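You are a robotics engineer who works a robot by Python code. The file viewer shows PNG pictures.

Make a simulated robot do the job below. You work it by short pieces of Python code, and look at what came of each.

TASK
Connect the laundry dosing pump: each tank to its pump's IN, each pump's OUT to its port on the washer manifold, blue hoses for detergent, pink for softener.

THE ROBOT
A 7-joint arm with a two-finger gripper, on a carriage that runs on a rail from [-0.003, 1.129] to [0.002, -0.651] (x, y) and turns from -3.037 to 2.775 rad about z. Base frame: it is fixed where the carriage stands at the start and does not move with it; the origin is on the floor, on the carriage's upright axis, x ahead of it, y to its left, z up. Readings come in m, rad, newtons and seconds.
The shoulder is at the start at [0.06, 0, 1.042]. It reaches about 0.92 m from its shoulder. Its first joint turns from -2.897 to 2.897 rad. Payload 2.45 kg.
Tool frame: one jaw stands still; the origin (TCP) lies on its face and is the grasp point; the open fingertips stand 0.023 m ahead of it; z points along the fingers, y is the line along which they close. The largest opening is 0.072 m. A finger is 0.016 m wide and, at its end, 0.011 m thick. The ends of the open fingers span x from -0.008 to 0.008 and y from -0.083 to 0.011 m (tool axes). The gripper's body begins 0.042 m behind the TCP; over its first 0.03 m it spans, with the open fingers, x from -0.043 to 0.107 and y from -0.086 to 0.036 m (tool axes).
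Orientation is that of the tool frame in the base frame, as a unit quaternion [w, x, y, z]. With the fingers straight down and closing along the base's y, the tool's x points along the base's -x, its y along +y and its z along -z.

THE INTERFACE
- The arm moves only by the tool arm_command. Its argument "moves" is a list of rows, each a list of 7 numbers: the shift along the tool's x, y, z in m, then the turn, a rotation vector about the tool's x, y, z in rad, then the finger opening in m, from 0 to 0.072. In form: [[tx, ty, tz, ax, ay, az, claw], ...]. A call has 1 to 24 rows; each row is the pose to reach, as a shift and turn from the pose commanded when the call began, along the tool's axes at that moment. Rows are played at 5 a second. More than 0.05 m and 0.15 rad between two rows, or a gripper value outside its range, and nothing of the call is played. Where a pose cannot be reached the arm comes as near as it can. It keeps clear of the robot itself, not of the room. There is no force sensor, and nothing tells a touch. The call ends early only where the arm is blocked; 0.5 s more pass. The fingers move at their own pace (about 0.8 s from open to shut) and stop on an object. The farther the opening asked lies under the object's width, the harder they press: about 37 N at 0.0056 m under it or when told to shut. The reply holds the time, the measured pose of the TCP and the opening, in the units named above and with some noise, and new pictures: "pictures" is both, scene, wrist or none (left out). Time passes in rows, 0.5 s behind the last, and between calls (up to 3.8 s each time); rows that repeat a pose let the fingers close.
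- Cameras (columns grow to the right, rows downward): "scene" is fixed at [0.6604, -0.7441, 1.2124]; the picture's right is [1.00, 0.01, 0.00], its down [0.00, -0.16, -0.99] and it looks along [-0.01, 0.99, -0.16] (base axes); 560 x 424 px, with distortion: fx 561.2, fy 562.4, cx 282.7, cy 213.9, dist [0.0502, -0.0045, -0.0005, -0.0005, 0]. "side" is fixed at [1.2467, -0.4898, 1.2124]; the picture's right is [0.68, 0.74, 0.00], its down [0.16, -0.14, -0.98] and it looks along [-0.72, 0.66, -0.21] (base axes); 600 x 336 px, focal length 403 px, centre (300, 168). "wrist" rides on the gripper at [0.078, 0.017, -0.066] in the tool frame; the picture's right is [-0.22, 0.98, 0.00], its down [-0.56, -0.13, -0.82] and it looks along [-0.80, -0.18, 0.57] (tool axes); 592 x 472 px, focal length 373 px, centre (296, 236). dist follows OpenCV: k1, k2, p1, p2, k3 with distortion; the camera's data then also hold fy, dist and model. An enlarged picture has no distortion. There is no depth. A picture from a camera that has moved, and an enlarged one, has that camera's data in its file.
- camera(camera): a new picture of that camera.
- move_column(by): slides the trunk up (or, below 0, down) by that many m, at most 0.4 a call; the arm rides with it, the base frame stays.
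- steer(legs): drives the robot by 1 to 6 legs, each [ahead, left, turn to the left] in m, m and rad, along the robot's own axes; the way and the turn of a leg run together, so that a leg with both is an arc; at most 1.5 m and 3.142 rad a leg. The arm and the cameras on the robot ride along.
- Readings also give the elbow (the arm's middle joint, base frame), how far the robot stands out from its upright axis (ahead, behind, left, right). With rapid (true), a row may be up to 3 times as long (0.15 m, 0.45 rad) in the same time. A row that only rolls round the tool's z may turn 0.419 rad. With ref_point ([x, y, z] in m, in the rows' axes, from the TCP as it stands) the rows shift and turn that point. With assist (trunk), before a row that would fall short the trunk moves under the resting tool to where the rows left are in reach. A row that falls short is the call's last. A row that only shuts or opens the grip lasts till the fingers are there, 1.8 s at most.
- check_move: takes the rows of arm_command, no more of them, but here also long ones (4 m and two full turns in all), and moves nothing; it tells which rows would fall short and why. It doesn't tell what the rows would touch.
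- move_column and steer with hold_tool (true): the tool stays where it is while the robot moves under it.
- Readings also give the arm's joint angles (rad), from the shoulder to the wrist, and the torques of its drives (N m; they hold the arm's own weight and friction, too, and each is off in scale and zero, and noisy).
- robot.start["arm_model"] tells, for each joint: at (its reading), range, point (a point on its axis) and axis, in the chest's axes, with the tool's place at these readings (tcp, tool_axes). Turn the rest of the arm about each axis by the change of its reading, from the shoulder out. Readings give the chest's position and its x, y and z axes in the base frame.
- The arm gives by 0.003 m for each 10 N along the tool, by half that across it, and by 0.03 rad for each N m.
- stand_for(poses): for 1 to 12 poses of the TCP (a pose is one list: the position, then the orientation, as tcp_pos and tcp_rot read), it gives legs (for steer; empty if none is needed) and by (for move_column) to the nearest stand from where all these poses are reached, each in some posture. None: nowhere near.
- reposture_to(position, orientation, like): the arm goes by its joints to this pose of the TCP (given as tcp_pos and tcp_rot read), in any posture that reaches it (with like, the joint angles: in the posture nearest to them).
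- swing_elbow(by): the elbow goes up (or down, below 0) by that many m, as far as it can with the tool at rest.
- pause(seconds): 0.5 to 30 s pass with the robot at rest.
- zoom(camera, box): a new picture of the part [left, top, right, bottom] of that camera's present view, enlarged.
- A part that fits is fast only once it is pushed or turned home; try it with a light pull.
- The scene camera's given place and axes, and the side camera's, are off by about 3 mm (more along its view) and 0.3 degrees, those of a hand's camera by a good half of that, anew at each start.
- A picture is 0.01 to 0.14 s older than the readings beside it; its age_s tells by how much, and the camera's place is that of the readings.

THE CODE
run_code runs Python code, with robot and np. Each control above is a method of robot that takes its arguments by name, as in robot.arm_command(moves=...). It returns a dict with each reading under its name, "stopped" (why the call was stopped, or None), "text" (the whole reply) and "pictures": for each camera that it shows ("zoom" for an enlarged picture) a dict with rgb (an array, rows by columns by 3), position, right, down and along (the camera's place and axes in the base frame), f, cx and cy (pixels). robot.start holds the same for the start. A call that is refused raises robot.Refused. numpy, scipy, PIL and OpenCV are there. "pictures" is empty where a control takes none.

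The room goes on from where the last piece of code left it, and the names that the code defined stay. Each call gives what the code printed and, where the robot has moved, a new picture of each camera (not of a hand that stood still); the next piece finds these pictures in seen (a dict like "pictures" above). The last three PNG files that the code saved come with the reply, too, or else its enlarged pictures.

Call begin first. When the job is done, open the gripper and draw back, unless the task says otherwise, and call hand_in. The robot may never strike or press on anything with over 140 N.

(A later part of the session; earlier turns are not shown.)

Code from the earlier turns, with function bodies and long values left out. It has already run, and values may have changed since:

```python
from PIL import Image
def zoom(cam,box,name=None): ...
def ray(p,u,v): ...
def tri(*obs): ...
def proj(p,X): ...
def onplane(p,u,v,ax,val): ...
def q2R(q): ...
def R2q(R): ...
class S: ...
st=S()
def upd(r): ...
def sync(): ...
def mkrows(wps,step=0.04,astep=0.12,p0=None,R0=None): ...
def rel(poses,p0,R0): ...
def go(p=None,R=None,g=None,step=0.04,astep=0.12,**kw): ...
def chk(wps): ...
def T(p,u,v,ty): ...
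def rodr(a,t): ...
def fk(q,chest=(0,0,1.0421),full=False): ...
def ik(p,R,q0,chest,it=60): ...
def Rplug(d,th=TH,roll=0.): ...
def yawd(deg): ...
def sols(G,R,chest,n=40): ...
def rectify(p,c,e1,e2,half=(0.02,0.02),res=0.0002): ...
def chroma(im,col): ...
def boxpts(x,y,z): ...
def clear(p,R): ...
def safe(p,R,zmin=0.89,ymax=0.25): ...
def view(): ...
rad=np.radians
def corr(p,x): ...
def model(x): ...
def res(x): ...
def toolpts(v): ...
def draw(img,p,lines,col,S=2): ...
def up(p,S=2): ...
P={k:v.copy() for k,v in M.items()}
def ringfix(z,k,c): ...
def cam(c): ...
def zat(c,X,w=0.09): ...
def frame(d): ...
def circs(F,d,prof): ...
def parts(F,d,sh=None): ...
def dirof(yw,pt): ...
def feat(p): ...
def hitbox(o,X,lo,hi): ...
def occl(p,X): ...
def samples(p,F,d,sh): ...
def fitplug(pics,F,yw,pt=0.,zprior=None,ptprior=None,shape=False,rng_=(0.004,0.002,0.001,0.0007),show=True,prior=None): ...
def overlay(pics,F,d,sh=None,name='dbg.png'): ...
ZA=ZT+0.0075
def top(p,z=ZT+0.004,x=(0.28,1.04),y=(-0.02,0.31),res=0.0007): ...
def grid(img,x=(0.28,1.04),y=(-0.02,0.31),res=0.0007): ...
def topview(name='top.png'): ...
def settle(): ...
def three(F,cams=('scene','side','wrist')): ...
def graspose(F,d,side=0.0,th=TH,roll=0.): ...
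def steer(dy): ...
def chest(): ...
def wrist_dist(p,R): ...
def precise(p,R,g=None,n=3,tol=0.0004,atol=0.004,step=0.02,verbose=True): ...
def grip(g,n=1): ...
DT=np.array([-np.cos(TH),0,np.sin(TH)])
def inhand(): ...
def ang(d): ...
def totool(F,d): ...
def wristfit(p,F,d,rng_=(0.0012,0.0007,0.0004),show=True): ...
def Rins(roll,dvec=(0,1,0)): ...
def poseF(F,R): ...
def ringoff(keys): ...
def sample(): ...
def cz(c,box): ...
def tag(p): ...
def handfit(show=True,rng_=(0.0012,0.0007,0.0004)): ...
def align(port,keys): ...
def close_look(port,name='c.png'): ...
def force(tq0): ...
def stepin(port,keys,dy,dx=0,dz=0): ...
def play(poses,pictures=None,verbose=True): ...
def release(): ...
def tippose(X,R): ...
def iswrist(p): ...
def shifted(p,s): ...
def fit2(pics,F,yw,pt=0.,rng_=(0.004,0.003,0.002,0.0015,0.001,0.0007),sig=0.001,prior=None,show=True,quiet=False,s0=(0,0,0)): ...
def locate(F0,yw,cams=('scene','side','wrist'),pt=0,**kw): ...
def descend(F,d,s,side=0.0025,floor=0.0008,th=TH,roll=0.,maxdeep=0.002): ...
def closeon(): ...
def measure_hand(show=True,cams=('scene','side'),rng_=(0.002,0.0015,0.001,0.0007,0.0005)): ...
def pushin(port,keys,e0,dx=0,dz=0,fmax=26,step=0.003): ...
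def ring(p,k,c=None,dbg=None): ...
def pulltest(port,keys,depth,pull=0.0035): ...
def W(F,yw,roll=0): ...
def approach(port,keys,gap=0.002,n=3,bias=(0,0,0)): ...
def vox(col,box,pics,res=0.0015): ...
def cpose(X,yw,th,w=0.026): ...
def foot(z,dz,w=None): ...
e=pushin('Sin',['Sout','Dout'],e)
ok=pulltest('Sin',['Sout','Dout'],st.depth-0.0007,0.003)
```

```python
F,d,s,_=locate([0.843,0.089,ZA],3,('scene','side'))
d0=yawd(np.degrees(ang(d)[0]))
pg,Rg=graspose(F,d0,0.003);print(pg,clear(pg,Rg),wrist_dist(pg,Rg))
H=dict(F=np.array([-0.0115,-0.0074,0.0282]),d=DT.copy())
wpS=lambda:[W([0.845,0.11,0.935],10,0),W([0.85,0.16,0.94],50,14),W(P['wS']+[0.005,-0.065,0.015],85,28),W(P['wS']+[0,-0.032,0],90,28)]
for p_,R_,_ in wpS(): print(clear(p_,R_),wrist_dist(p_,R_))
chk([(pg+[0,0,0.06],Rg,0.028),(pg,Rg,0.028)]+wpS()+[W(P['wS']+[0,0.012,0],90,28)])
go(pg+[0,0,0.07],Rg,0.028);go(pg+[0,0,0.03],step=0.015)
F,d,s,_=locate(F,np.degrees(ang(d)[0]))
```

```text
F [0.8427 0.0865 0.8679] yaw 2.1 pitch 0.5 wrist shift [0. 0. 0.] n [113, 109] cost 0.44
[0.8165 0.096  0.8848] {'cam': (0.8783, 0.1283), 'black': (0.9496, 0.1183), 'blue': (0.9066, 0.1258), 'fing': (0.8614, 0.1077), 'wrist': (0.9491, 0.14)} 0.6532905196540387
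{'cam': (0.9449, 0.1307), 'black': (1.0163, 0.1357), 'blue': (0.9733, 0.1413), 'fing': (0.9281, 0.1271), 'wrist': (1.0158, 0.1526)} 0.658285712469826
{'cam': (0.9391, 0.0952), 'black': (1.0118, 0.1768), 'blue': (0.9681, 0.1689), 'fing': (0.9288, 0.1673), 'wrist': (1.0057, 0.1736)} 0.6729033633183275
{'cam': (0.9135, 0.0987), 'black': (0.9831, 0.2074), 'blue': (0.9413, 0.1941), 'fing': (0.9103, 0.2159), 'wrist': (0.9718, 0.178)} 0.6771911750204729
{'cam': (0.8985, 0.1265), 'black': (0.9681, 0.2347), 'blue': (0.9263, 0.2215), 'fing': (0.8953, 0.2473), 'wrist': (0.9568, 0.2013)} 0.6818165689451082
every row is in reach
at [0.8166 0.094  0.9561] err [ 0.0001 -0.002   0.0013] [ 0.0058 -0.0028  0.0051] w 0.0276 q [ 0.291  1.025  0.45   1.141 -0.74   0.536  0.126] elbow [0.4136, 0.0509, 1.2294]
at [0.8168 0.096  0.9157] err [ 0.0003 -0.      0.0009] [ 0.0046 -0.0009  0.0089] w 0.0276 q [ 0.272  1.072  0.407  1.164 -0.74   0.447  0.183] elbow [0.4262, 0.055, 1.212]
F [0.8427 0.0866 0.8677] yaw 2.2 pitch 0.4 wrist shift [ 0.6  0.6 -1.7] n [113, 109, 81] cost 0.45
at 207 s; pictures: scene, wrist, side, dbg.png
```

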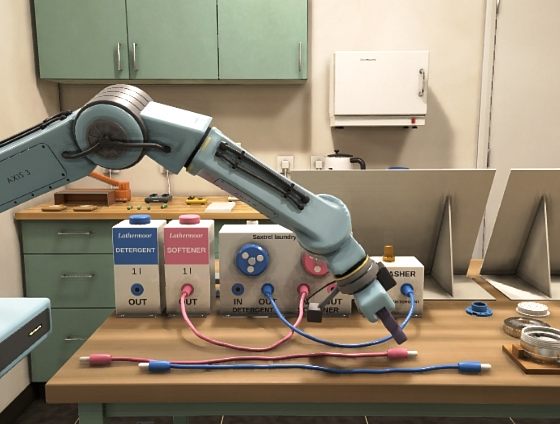

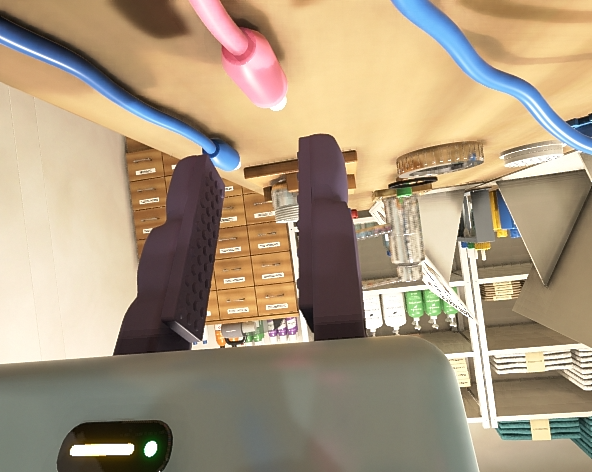

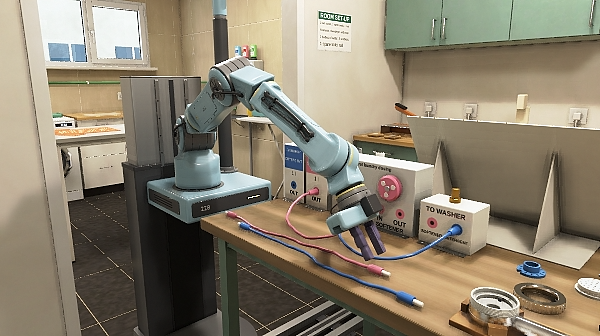

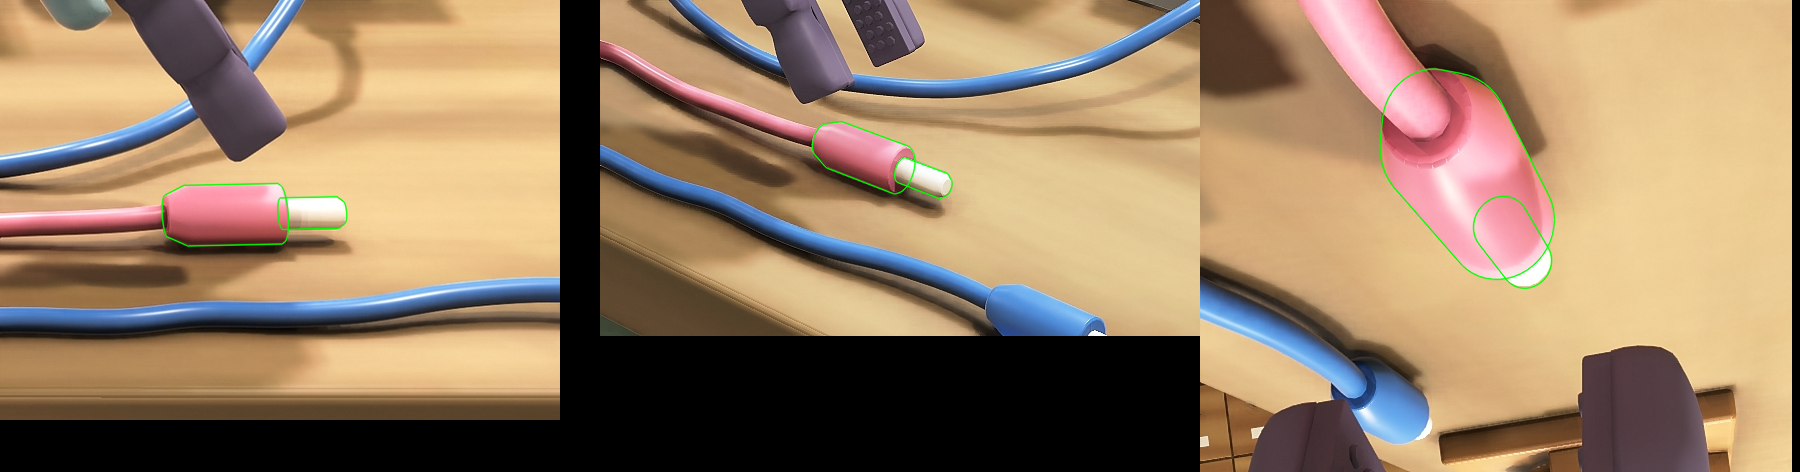

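```python
d0=yawd(np.degrees(ang(d)[0]))
Rg=descend(F,d0,s,floor=0.0006)
a=cam('wrist');Image.fromarray(a['rgb']).save('z.png')
closeon()
go(st.p+[0,0.005,0.045],step=0.012)
Ft,dt=measure_hand()
```

```text
move [  0.277   -1.6486 -31.8451] rot [-0.0045 -0.0007 -0.0034] dz -0.0006695064070250112
at [0.817  0.0943 0.8844] err [ 0.0003 -0.0001  0.0014] [ 0.0046 -0.0009  0.0089] w 0.0276 q [ 0.26   1.115  0.377  1.161 -0.737  0.389  0.213] elbow [0.4317, 0.0576, 1.1949]
width 0.0193 tcp [0.8138 0.0926 0.8832]
width 0.0134 tcp [0.8139 0.0928 0.8832]
at [0.816  0.0982 0.9286] err [-0.0008  0.0003  0.0006] [ 0.0031 -0.0003  0.0001] w 0.0134 q [ 0.264  1.051  0.4    1.159 -0.723  0.469  0.173] elbow [0.4236, 0.0589, 1.2221]
F [0.8441 0.0924 0.9133] yaw 1.9 pitch 0.2 wrist shift [ 0.5  0.3 -0.6] n [72, 70, 21] cost 0.41
  tool F [-12.6565  -7.5484  28.3268] tip [-25.794   -7.5655  37.4595] tilt 34.8 lat -0.1
at 212 s; pictures: scene, wrist, side, z.png, dbg.png
```

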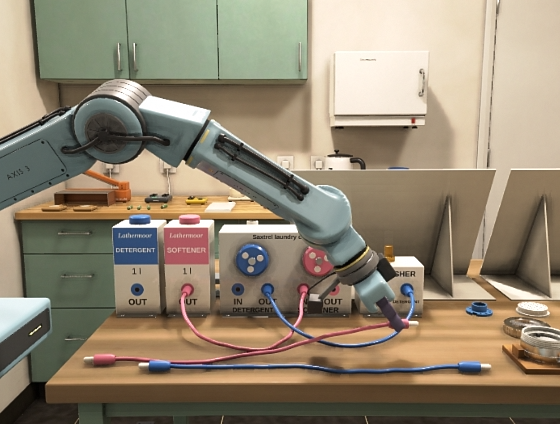

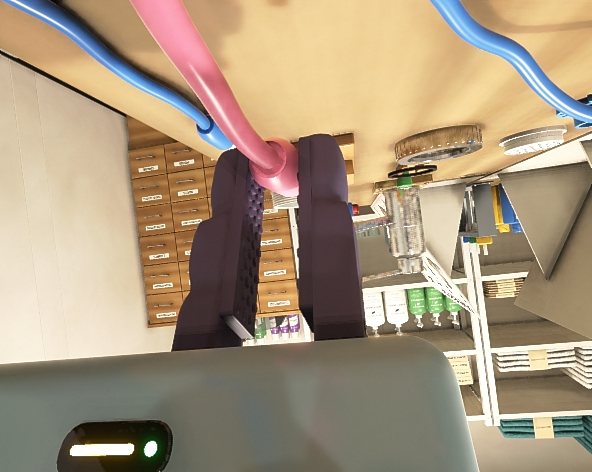

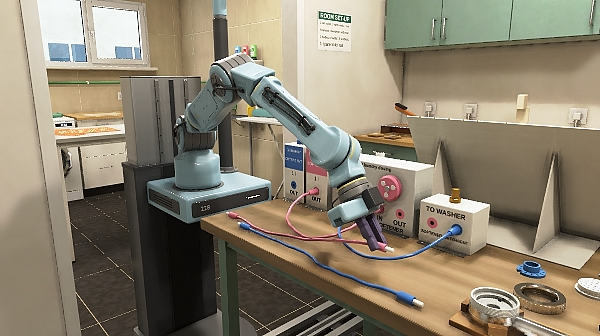

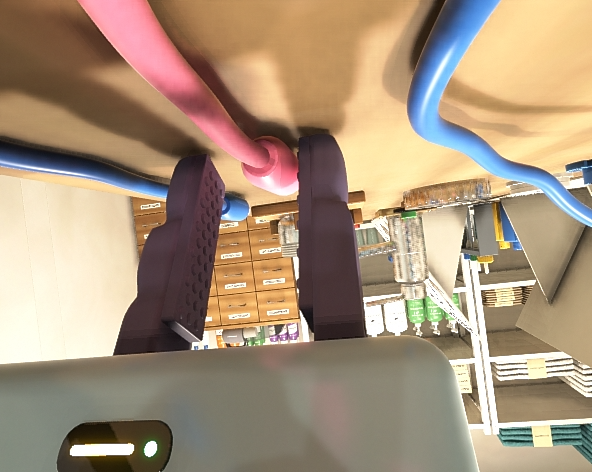

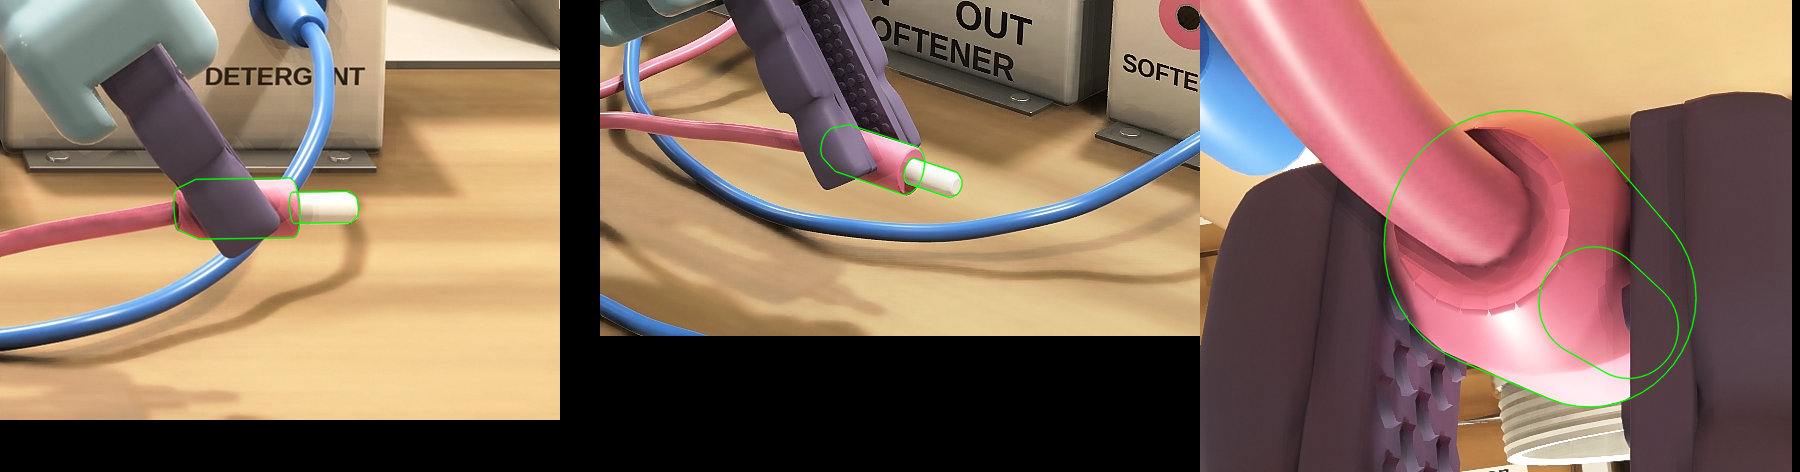

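```python
H['F'],H['d']=Ft,dt
play(mkrows(wpS(),0.015,0.08))
Ft2,_=handfit()
e=align('wS',['Sout','wD'])
```

```text
at [0.8113 0.2266 0.9215] err [-0.0014 -0.      0.0008] [0.002  0.0004 0.0016] w 0.0134 q [ 0.424  1.388  1.18   0.981 -0.901  0.852 -1.749] elbow [0.4411, 0.0053, 1.1068]
F [0.8253 0.2538 0.9104] yaw 89.9 pitch 0.1 n [22] cost 0.55 {}
  in-hand F [-12.5066  -7.4623  28.5219] change [0.1499 0.0861 0.195 ]
Sout tip-port mm [ -2.29 -16.77  -0.24] dir [0.0021 1.     0.0005] r 11.9 rms 0.28
wD tip-port mm [ -1.49 -15.31  -0.48] dir [0.0021 1.     0.0005] r 12.0 rms 0.24
at 218 s; pictures: scene, wrist, side, dbg.png
```

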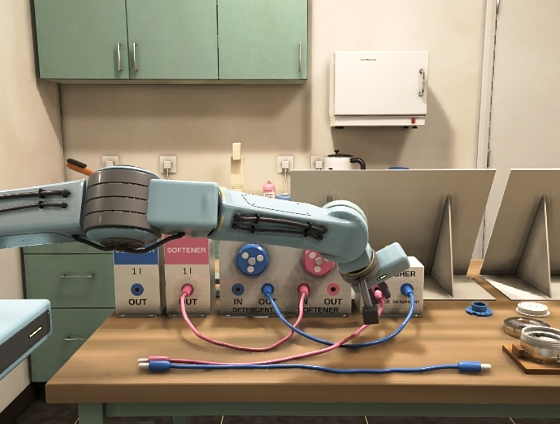

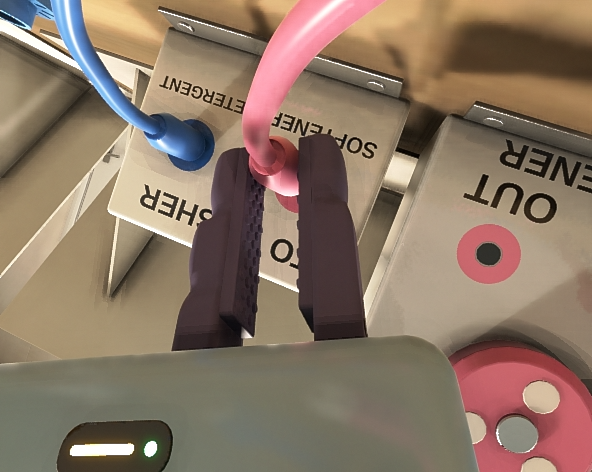

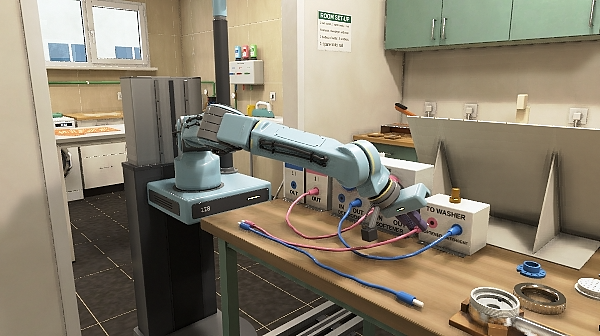

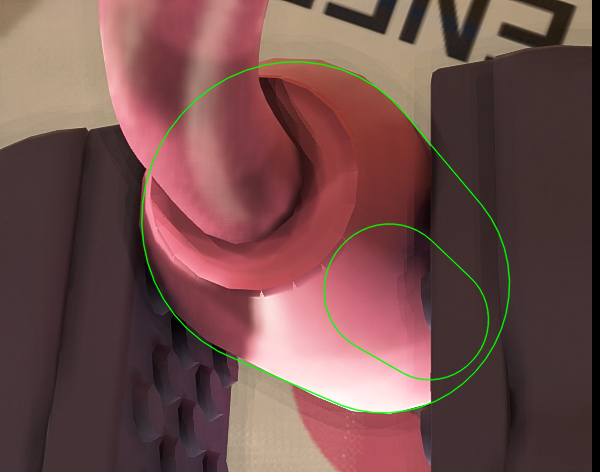

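```python
H['F']=Ft2
e=approach('wS',['Sout','wD'],bias=(-0.0001,0,-0.0001));close_look('wS')
tq0=np.array(st.r['joint torques']);print(st.pm-st.p)
```

```text
Sout tip-port mm [ -2.25 -16.79  -0.5 ] dir [0.0021 1.     0.0005] r 11.9 rms 0.28
wD tip-port mm [ -1.46 -15.33  -0.73] dir [0.0021 1.     0.0005] r 12.0 rms 0.23
Sout tip-port mm [ 0.31 -5.04  0.12] dir [0.0012 1.     0.0003] r 11.79 rms 0.25
wD tip-port mm [ 1.16 -3.88 -0.29] dir [0.0012 1.     0.0003] r 11.87 rms 0.25
Sout tip-port mm [-0.65 -4.27  0.17] dir [ 0.0027  1.     -0.0011] r 11.89 rms 0.26
wD tip-port mm [ 0.25 -2.86 -0.22] dir [ 0.0027  1.     -0.0011] r 12.0 rms 0.25
approach result [-0.2027 -3.5607 -0.0215]
[-0.0018 -0.0003 -0.    ]
at 220 s; pictures: scene, wrist, side, c.png
```

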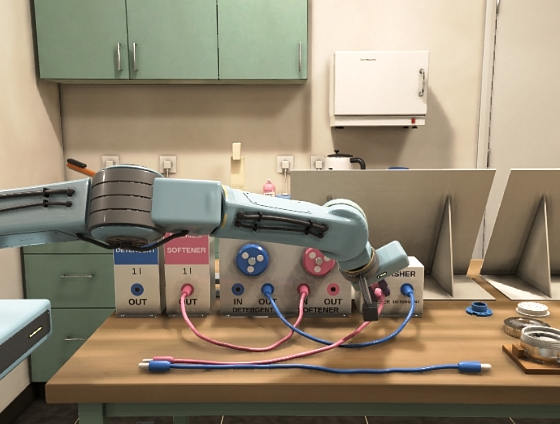

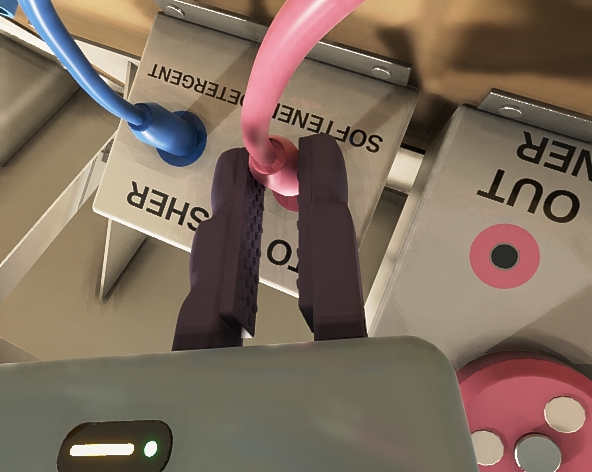

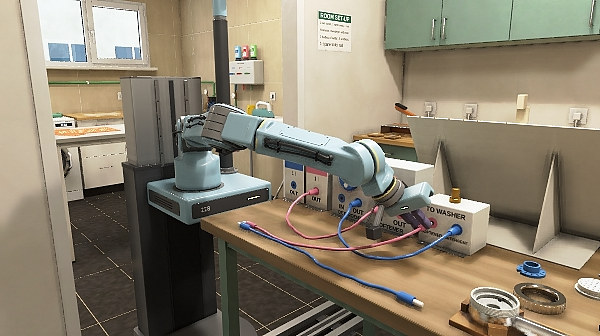

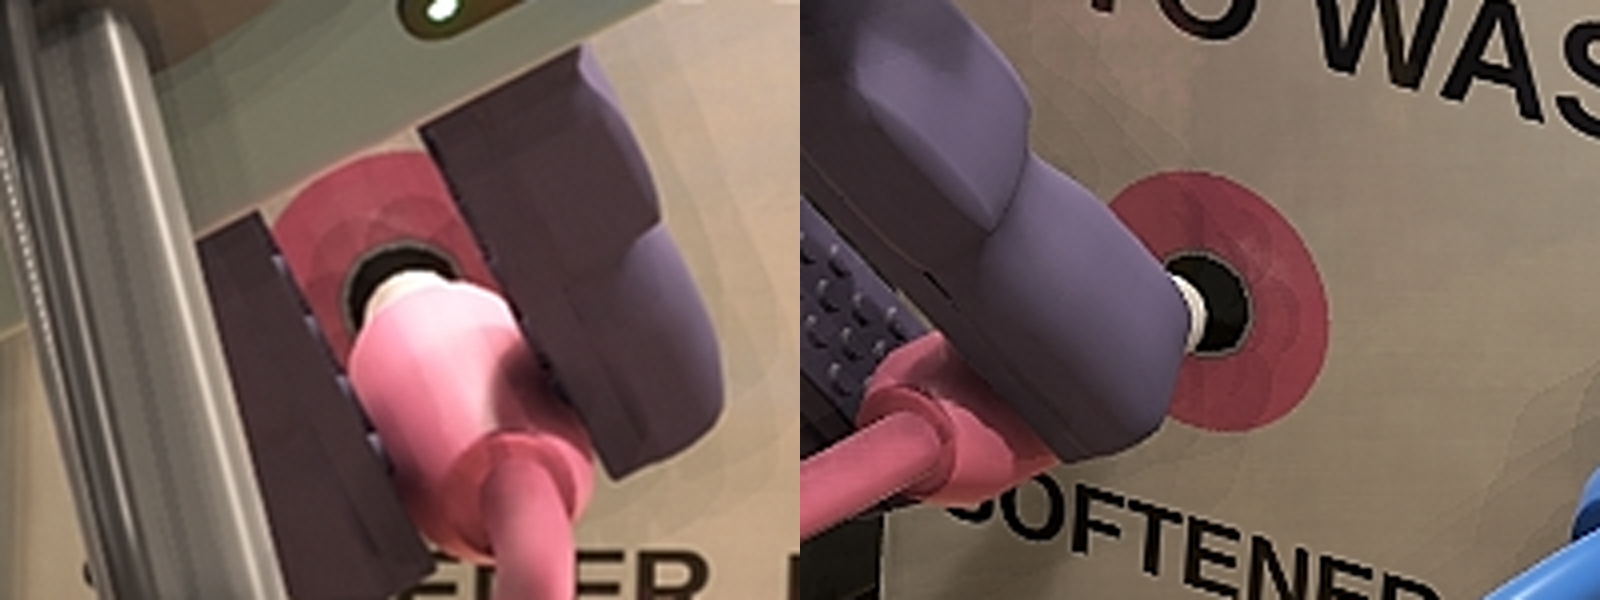

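```python
e=pushin('wS',['Sout','wD'],e)
close_look('wS')
```

```text
dy 0.003 read-cmd [-1.9 -1.   0.7] F [0.4 0.3 1.2] dtq [-0.63 -0.27  0.56 -0.64  0.14  0.03  0.05] w 0.0134
Sout tip-port mm [-0.1  -1.19  0.84] dir [ 0.0016  1.     -0.0006] r 11.9 rms 0.29
wD tip-port mm [0.72 0.05 0.43] dir [ 0.0016  1.     -0.0006] r 11.99 rms 0.19
dy 0.003 read-cmd [-1.1  0.8  1.2] F [ 0.7  1.1 -0.4] dtq [-1.25 -0.54 -0.1  -0.04  0.    0.08  0.12] w 0.0134
Sout tip-port mm [-0.1   2.65  0.57] dir [ 0.0022  1.     -0.0013] r 11.89 rms 0.25
wD tip-port mm [0.74 3.85 0.25] dir [ 0.0022  1.     -0.0013] r 11.98 rms 0.23
dy 0.003 read-cmd [-1.1 -0.8  1. ] F [1.6 2.7 0.4] dtq [-2.63 -0.84  0.65 -0.15  0.2   0.01  0.09] w 0.0134
Sout tip-port mm [-0.21  4.35  0.08] dir [ 0.0027  1.     -0.0026] r 11.82 rms 0.28
wD tip-port mm [ 0.52  5.64 -0.32] dir [ 0.0027  1.     -0.0026] r 11.92 rms 0.25
dy 0.003 read-cmd [-0.5 -1.7  0.6] F [2.8 4.7 2.4] dtq [-3.93 -1.79  1.97 -0.25  0.58 -0.29  0.17] w 0.0134
Sout tip-port mm [-0.25  6.28 -0.03] dir [ 0.0033  1.     -0.0054] r 11.88 rms 0.28
wD tip-port mm [ 0.63  7.48 -0.18] dir [ 0.0033  1.     -0.0054] r 11.97 rms 0.25
dy 0.003 read-cmd [-1.2 -1.1 -0.3] F [3.2 4.4 3.5] dtq [-3.71 -1.88  2.5  -0.88  0.64 -0.38  0.15] w 0.0134
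Sout tip-port mm [-0.21  9.86  0.13] dir [ 0.0001  1.     -0.0057] r 11.7 rms 0.26
wD tip-port mm [ 0.62 11.07 -0.31] dir [ 0.0001  1.     -0.0057] r 11.8 rms 0.22
dy 0.003 read-cmd [-0.3 -4.3 -1.2] F [2.9 7.7 1.3] dtq [-6.04 -0.32  2.75  1.03  0.76 -0.2   0.08] w 0.0134
Sout tip-port mm [-0.21 10.51  0.05] dir [ 0.0039  1.     -0.0044] r 11.82 rms 0.27
wD tip-port mm [ 0.5  11.65 -0.26] dir [ 0.0039  1.     -0.0044] r 11.91 rms 0.19
dy 0.003 read-cmd [-0.8 -4.6  0.2] F [ 3.8 11.6  1.6] dtq [-8.73 -0.49  4.15  2.14  1.11 -0.36  0.18] w 0.0134
Sout tip-port mm [-0.17 11.66  0.21] dir [ 0.0079  1.     -0.0058] r 11.74 rms 0.29
wD tip-port mm [ 0.48 12.75 -0.32] dir [ 0.0079  1.     -0.0058] r 11.83 rms 0.22
dy 0.003 read-cmd [-1.  -5.2 -0.2] F [2.4 9.6 2.5] dtq [-7.2  -0.4   4.24  1.75  0.98 -0.28  0.07] w 0.0134
Sout tip-port mm [-0.23 15.57  0.13] dir [ 0.0073  0.9999 -0.0074] r 11.8 rms 0.29
wD tip-port mm [ 0.59 16.8  -0.25] dir [ 0.0073  0.9999 -0.0074] r 11.9 rms 0.22
dy 0.003 read-cmd [-1.6 -7.6 -0.1] F [ 7.9 14.2  2. ] dtq [-10.59  -1.98   4.31   1.21   1.37  -0.89   0.22] w 0.0134
Sout tip-port mm [-0.21 16.47  0.26] dir [ 0.0054  0.9999 -0.0092] r 11.88 rms 0.28
wD tip-port mm [ 0.73 17.7  -0.33] dir [ 0.0054  0.9999 -0.0092] r 11.98 rms 0.32
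dy 0.003 read-cmd [ -1.6 -10.5  -0. ] F [ 7.8 18.   1.3] dtq [-12.86  -1.46   5.12   3.18   1.73  -0.97   0.2 ] w 0.0134
Sout tip-port mm [-0.19 16.54  0.12] dir [ 0.0068  0.9999 -0.0119] r 11.78 rms 0.25
wD tip-port mm [ 0.72 17.64 -0.26] dir [ 0.0068  0.9999 -0.0119] r 11.87 rms 0.26
SEATED
[[-0.57    0.3143  0.0094]
 [ 3.2526  1.0955 -0.8132]
 [ 4.9953  2.709   0.4441]
 [ 6.8803  4.6896  1.559 ]
 [10.4666  4.3572  0.9727]
 [11.0766  7.7259  3.3627]
 [12.2037 11.6477  5.2356]
 [16.1843  9.5938  4.255 ]
 [17.0861 14.1978  6.3532]
 [17.0885 17.9663  9.3508]]
at 225 s; pictures: scene, wrist, side, c.png
```

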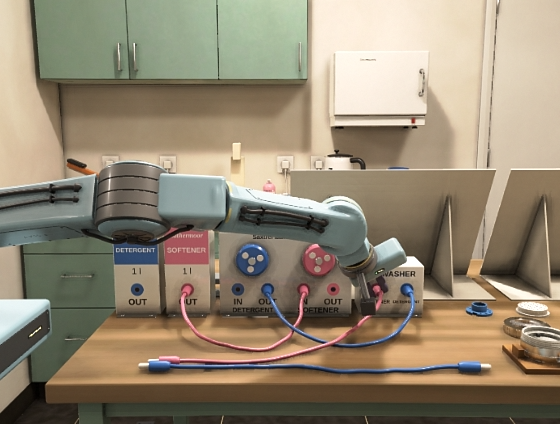

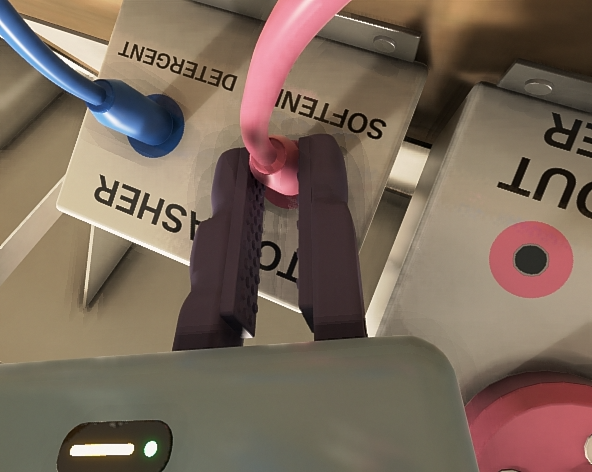

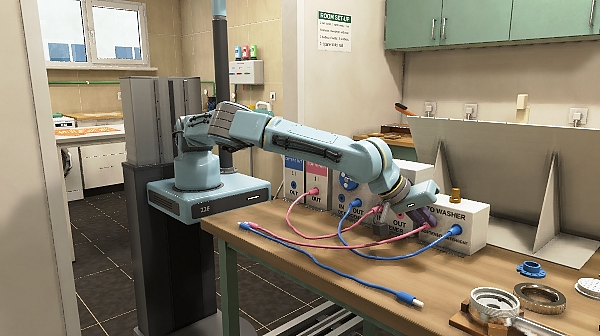

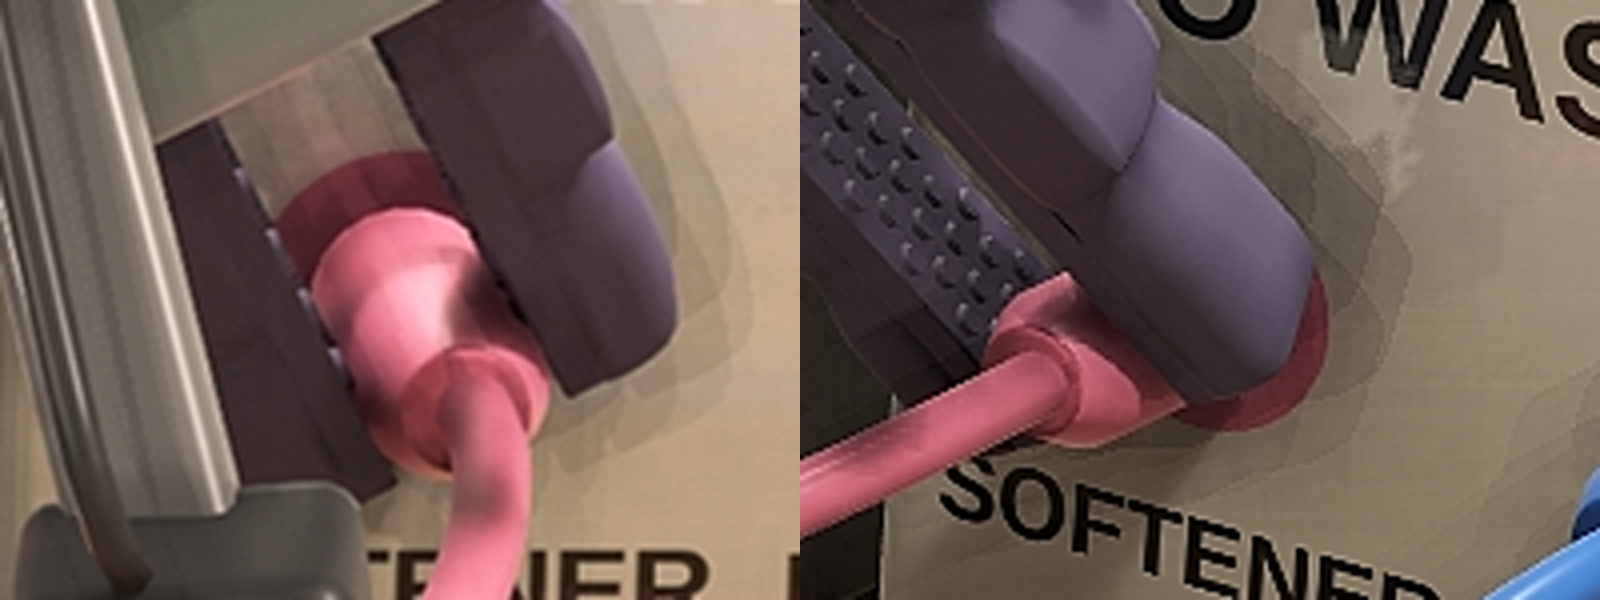

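```python
ok=pulltest('wS',['Sout','wD'],st.depth,0.0035)
if ok:
    release()
    go([0.66,0.06,1.06],Rplug(yawd(95),rad(12),0))
    go([0.50,0.03,1.03],Rplug(yawd(110),rad(0),0))
    close_look('wS');topview()
    z=zat('wrist',[0.49,0.055,0.867],0.14);Image.fromarray(z['rgb']).save('z.png')
```

```text
dy -0.00935082071264648 read-cmd [-1.6 -1.2 -0.2] F [0.4 4.5 2.6] dtq [-3.96 -0.46  2.33  0.29  0.72  0.06  0.05] w 0.0134
Sout tip-port mm [-0.26 16.32  0.19] dir [ 0.0045  1.     -0.0082] r 11.73 rms 0.28
wD tip-port mm [ 0.42 17.39 -0.27] dir [ 0.0045  1.     -0.0082] r 11.81 rms 0.28
dy -0.0035 read-cmd [-1.6  2.2 -0.3] F [-0.5 -1.9  3.4] dtq [ 0.73 -0.65  1.05 -1.86  0.14  0.07 -0.03] w 0.0134
Sout tip-port mm [-0.46 16.5   0.26] dir [-0.0009  1.     -0.0048] r 11.74 rms 0.28
wD tip-port mm [ 0.27 17.33 -0.25] dir [-0.0009  1.     -0.0048] r 11.81 rms 0.16
dy 0.004 read-cmd [-1.6 -1.9 -0.3] F [2.7 2.6 1.8] dtq [-2.28 -2.31  1.16 -0.71  0.22 -0.32  0.14] w 0.0134
Sout tip-port mm [-0.41 16.35  0.34] dir [ 0.0004  1.     -0.0035] r 11.73 rms 0.28
wD tip-port mm [ 0.31 17.33 -0.15] dir [ 0.0004  1.     -0.0035] r 11.81 rms 0.2
PULL moved mm 0.06086659653309345
width 0.0274 tcp [0.8118 0.26   0.9212]
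at [0.7985 0.2135 1.0018] err [-0.0011 -0.0009  0.0002] [-0.004  -0.0001  0.0015] w 0.0274 q [ 0.475  1.269  1.223  1.025 -0.904  0.951 -1.73 ] elbow [0.4257, -0.0059, 1.1591]
at [0.6607 0.0609 1.0615] err [0.0007 0.0009 0.0015] [ 0.0006 -0.0037  0.002 ] w 0.0274 q [ 0.665  0.927  1.002  1.227 -1.016  1.583 -1.897] elbow [0.3433, -0.0404, 1.2783]
at [0.4967 0.0305 1.0319] err [-0.0033  0.0005  0.0019] [-0.0007 -0.0044  0.0063] w 0.0274 q [ 1.035  0.649  1.119  1.946 -1.025  1.176 -1.831] elbow [0.2219, -0.0642, 1.3586]
at 233 s; pictures: scene, wrist, side, c.png, top.png, z.png
```

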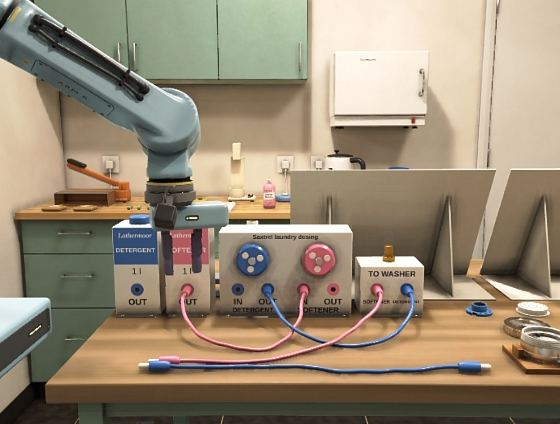

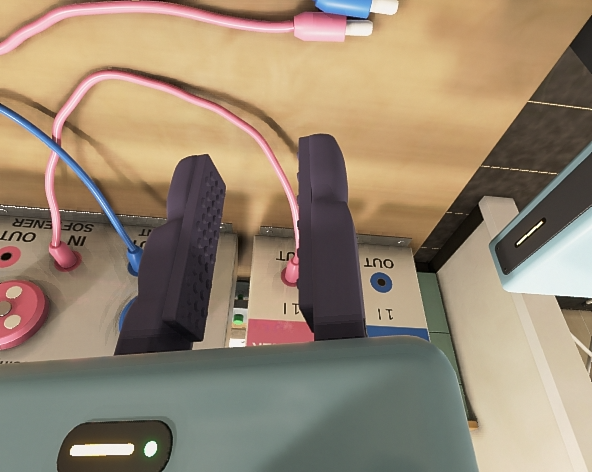

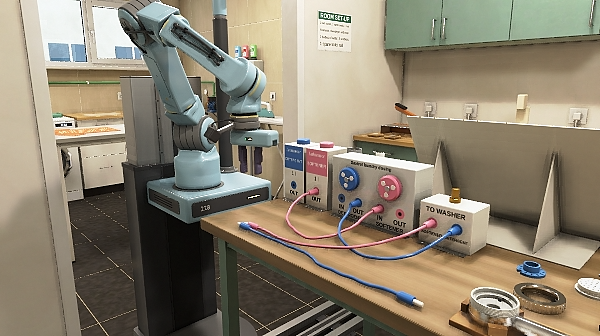

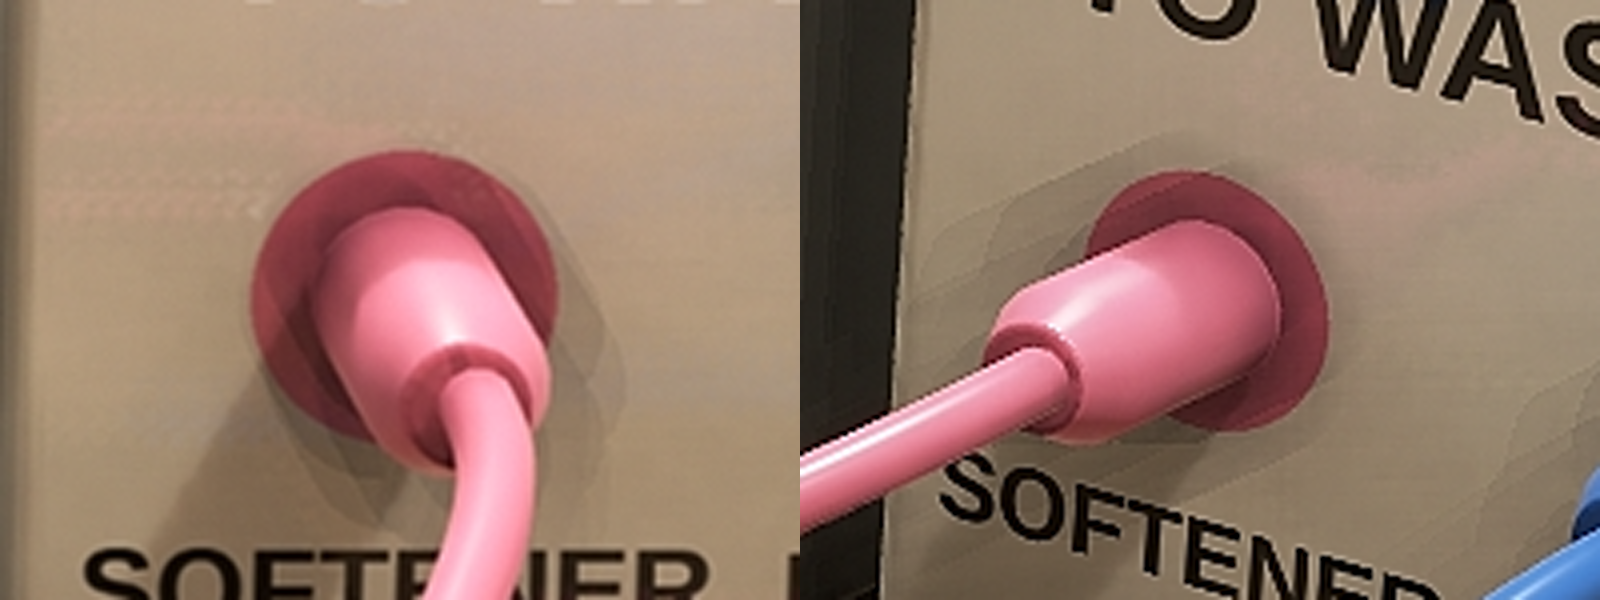

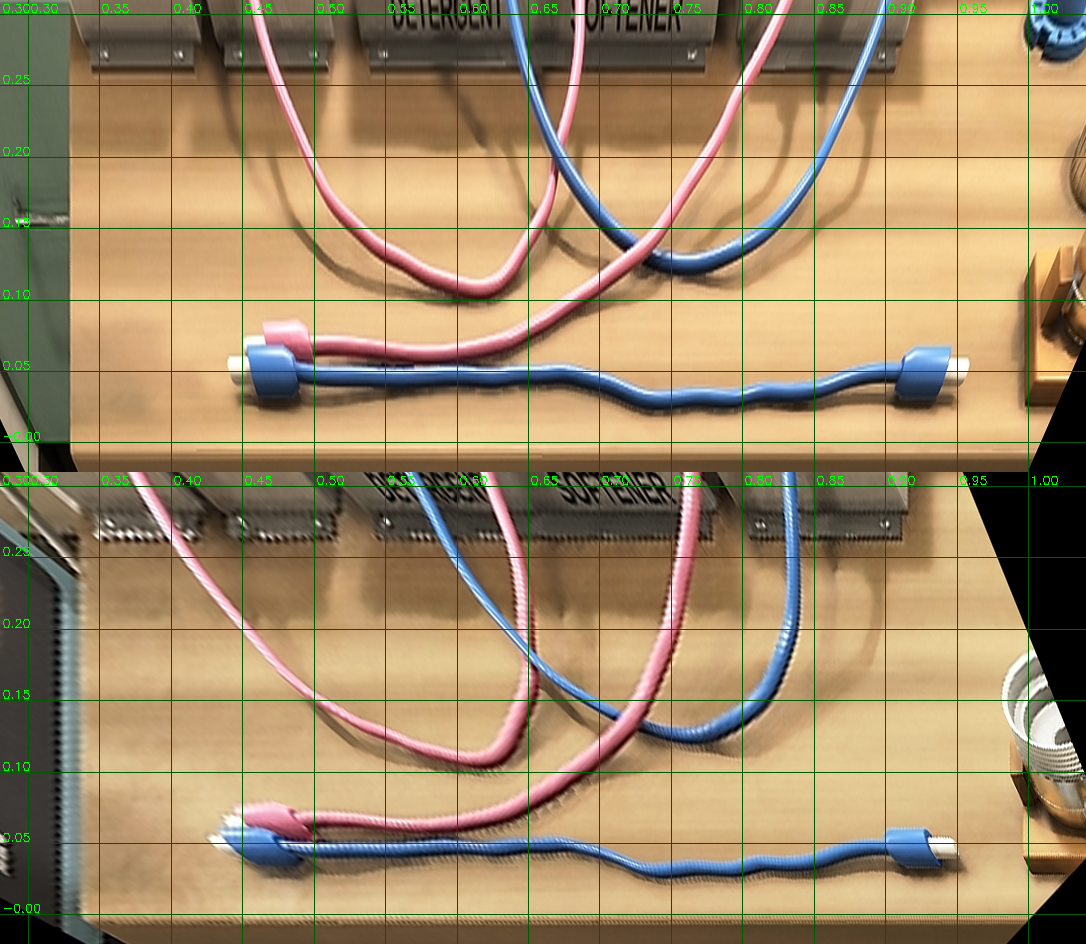

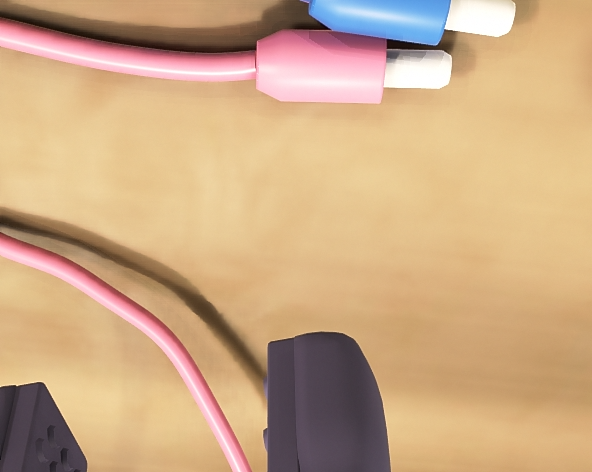

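```python
Rq=Rplug(yawd(0),rad(5))
pv=np.array([0.40,0.05,0.95])
chk([([0.47,0.04,1.02],Rplug(yawd(50),rad(0)),0.02),(pv,Rq,0.02),([0.437,0.048,0.886],Rq,0.02),([0.37,0.048,0.886],Rq,0.02)])
```

```text
every row is in reach
at 233 s; pictures: scene, wrist, side
```

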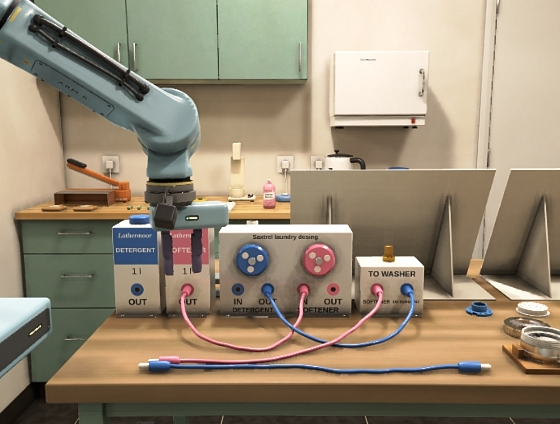

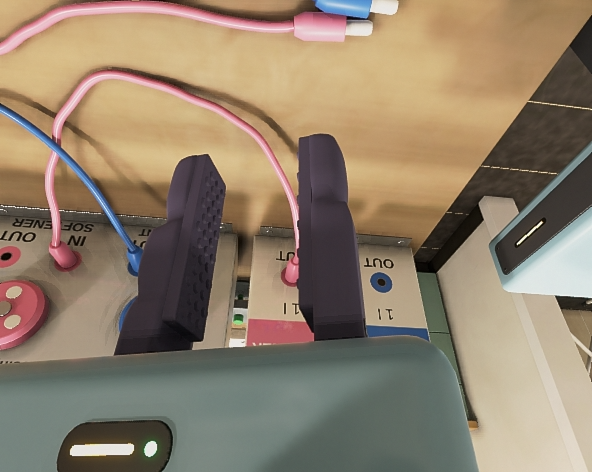

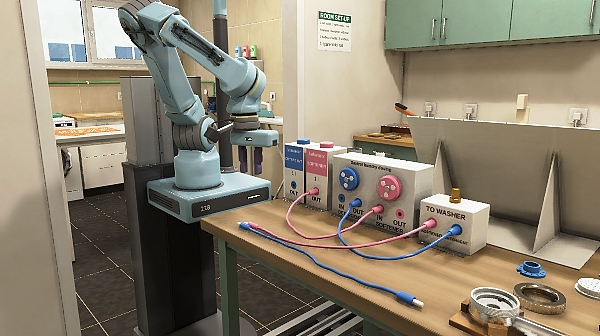

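```python
steer(-0.19)
chk([([0.47,-0.04,1.0],Rplug(yawd(50),rad(0)),0.02),(pv,Rq,0.02),([0.437,0.048,0.886],Rq,0.02),([0.37,0.048,0.886],Rq,0.02)])
play(mkrows([([0.47,-0.04,1.0],Rplug(yawd(50),rad(0)),0.02),(pv,Rq,0.02)]))
Fb,db,s,_=locate([0.456,0.043,ZA],180)
Image.open('dbg.png').save('z.png')
Fp,dp,s2,_=locate([0.468,0.059,ZA],176,('wrist',),prior=lambda x:[(x[2]-0.8678)/0.00005,x[4]/0.002,*((x[5:]-s)/0.00005)],s0=s)
```

```text
clock: 235.2
tcp_pos: [0.4971, -0.1596, 1.0317]
tcp_rot: [-0.001, 0.82, -0.572, 0.0]
width: 0.0274
joint angles: [1.033, 0.651, 1.119, 1.944, -1.025, 1.178, -1.831]
joint torques: [1.91, -15.38, 5.22, -5.48, -0.14, -0.1, -0.24]
elbow: [0.2219, -0.2557, 1.364]
trunk travel left (down, up): [-0.533, 0.057]
robot x, y, heading: [-0.003, -0.0464, -0.002]
stands out: [0.578, 0.228, 1.388, 0.812]
chest position: [-0.0006, -0.0488, 1.0495]
chest axes: [[1.0, -0.0002, 0.0], [0.0002, 1.0, 0.0001], [0.0, -0.0001, 1.0]]
every row is in reach
at [0.4017 0.0513 0.9504] err [0.0017 0.0013 0.0004] [-0.0019 -0.0028 -0.0021] w 0.02 q [ 0.169  0.412  0.562  2.384 -0.796  0.461  0.857] elbow [0.2544, -0.0614, 1.4044]
F [0.4591 0.0419 0.8678] yaw 179.7 pitch 0.3 wrist shift [-1.9 -2.1 -0.9] n [112, 80, 51] cost 0.64
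F [0.4684 0.0592 0.8678] yaw 184.5 pitch 0.0 wrist shift [-1.9 -2.1 -0.9] n [11] cost 1.43
at 240 s; pictures: scene, wrist, side, z.png, dbg.png
```

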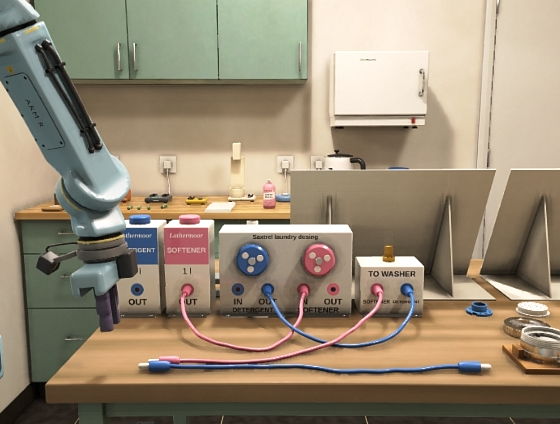

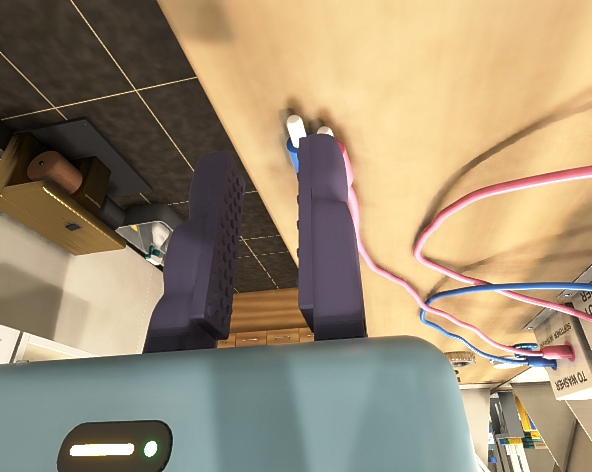

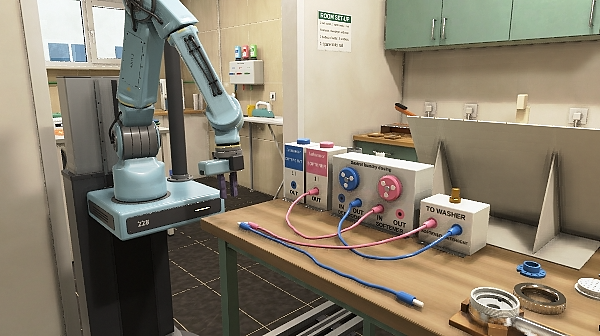

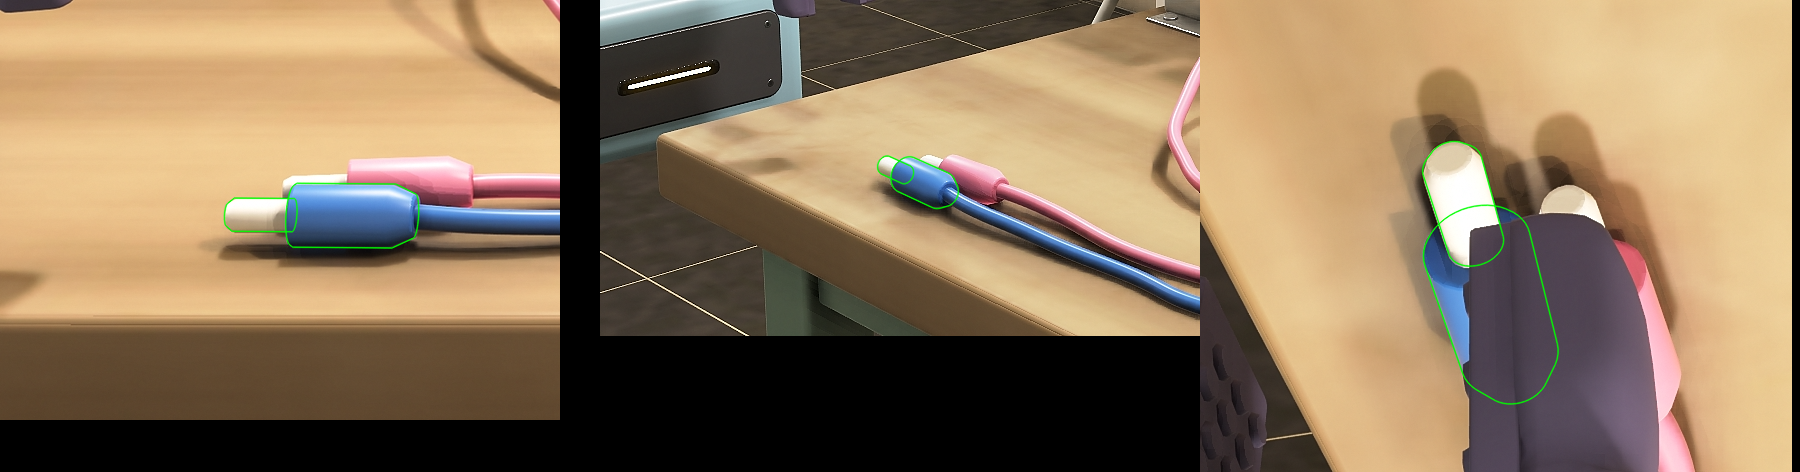

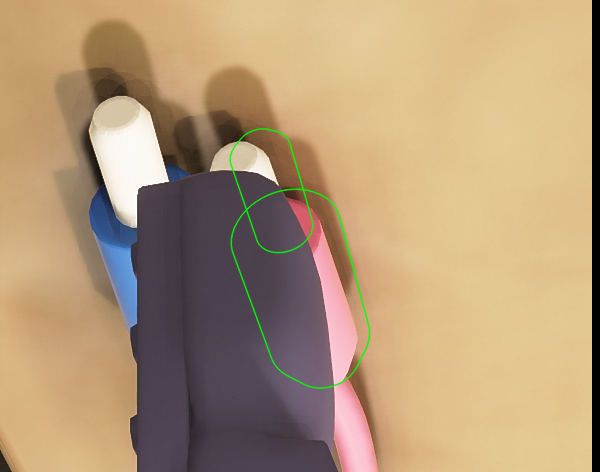

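```python
pt,Rt,_=st.pics[-1]['tool']
Rq0=Rplug(yawd(0),rad(0))
tg=np.array([0.4425,0.0419+0.004+0.002,0.8850])+s+(st.p-pt)
go(tg+[0,0,0.02],Rq0,0.018,step=0.015);
go(tg,step=0.006)
pics=[tag(zat(c,[0.45,0.045,0.868],0.07)) for c in ('scene','side','wrist')];overlay(pics,Fb,db)
```

```text
at [0.44   0.0444 0.9026] err [ 0.0004  0.0006 -0.0017] [-0.004  0.     0.002] w 0.0182 q [ 0.162  0.604  0.51   2.241 -0.826  0.527  0.775] elbow [0.3158, -0.0773, 1.3641]
at [0.4398 0.043  0.8848] err [ 0.0002 -0.0008  0.0005] [-0.004  0.     0.002] w 0.0182 q [ 0.117  0.641  0.45   2.248 -0.859  0.464  0.834] elbow [0.3313, -0.0645, 1.3518]
at 242 s; pictures: scene, wrist, side, dbg.png
```

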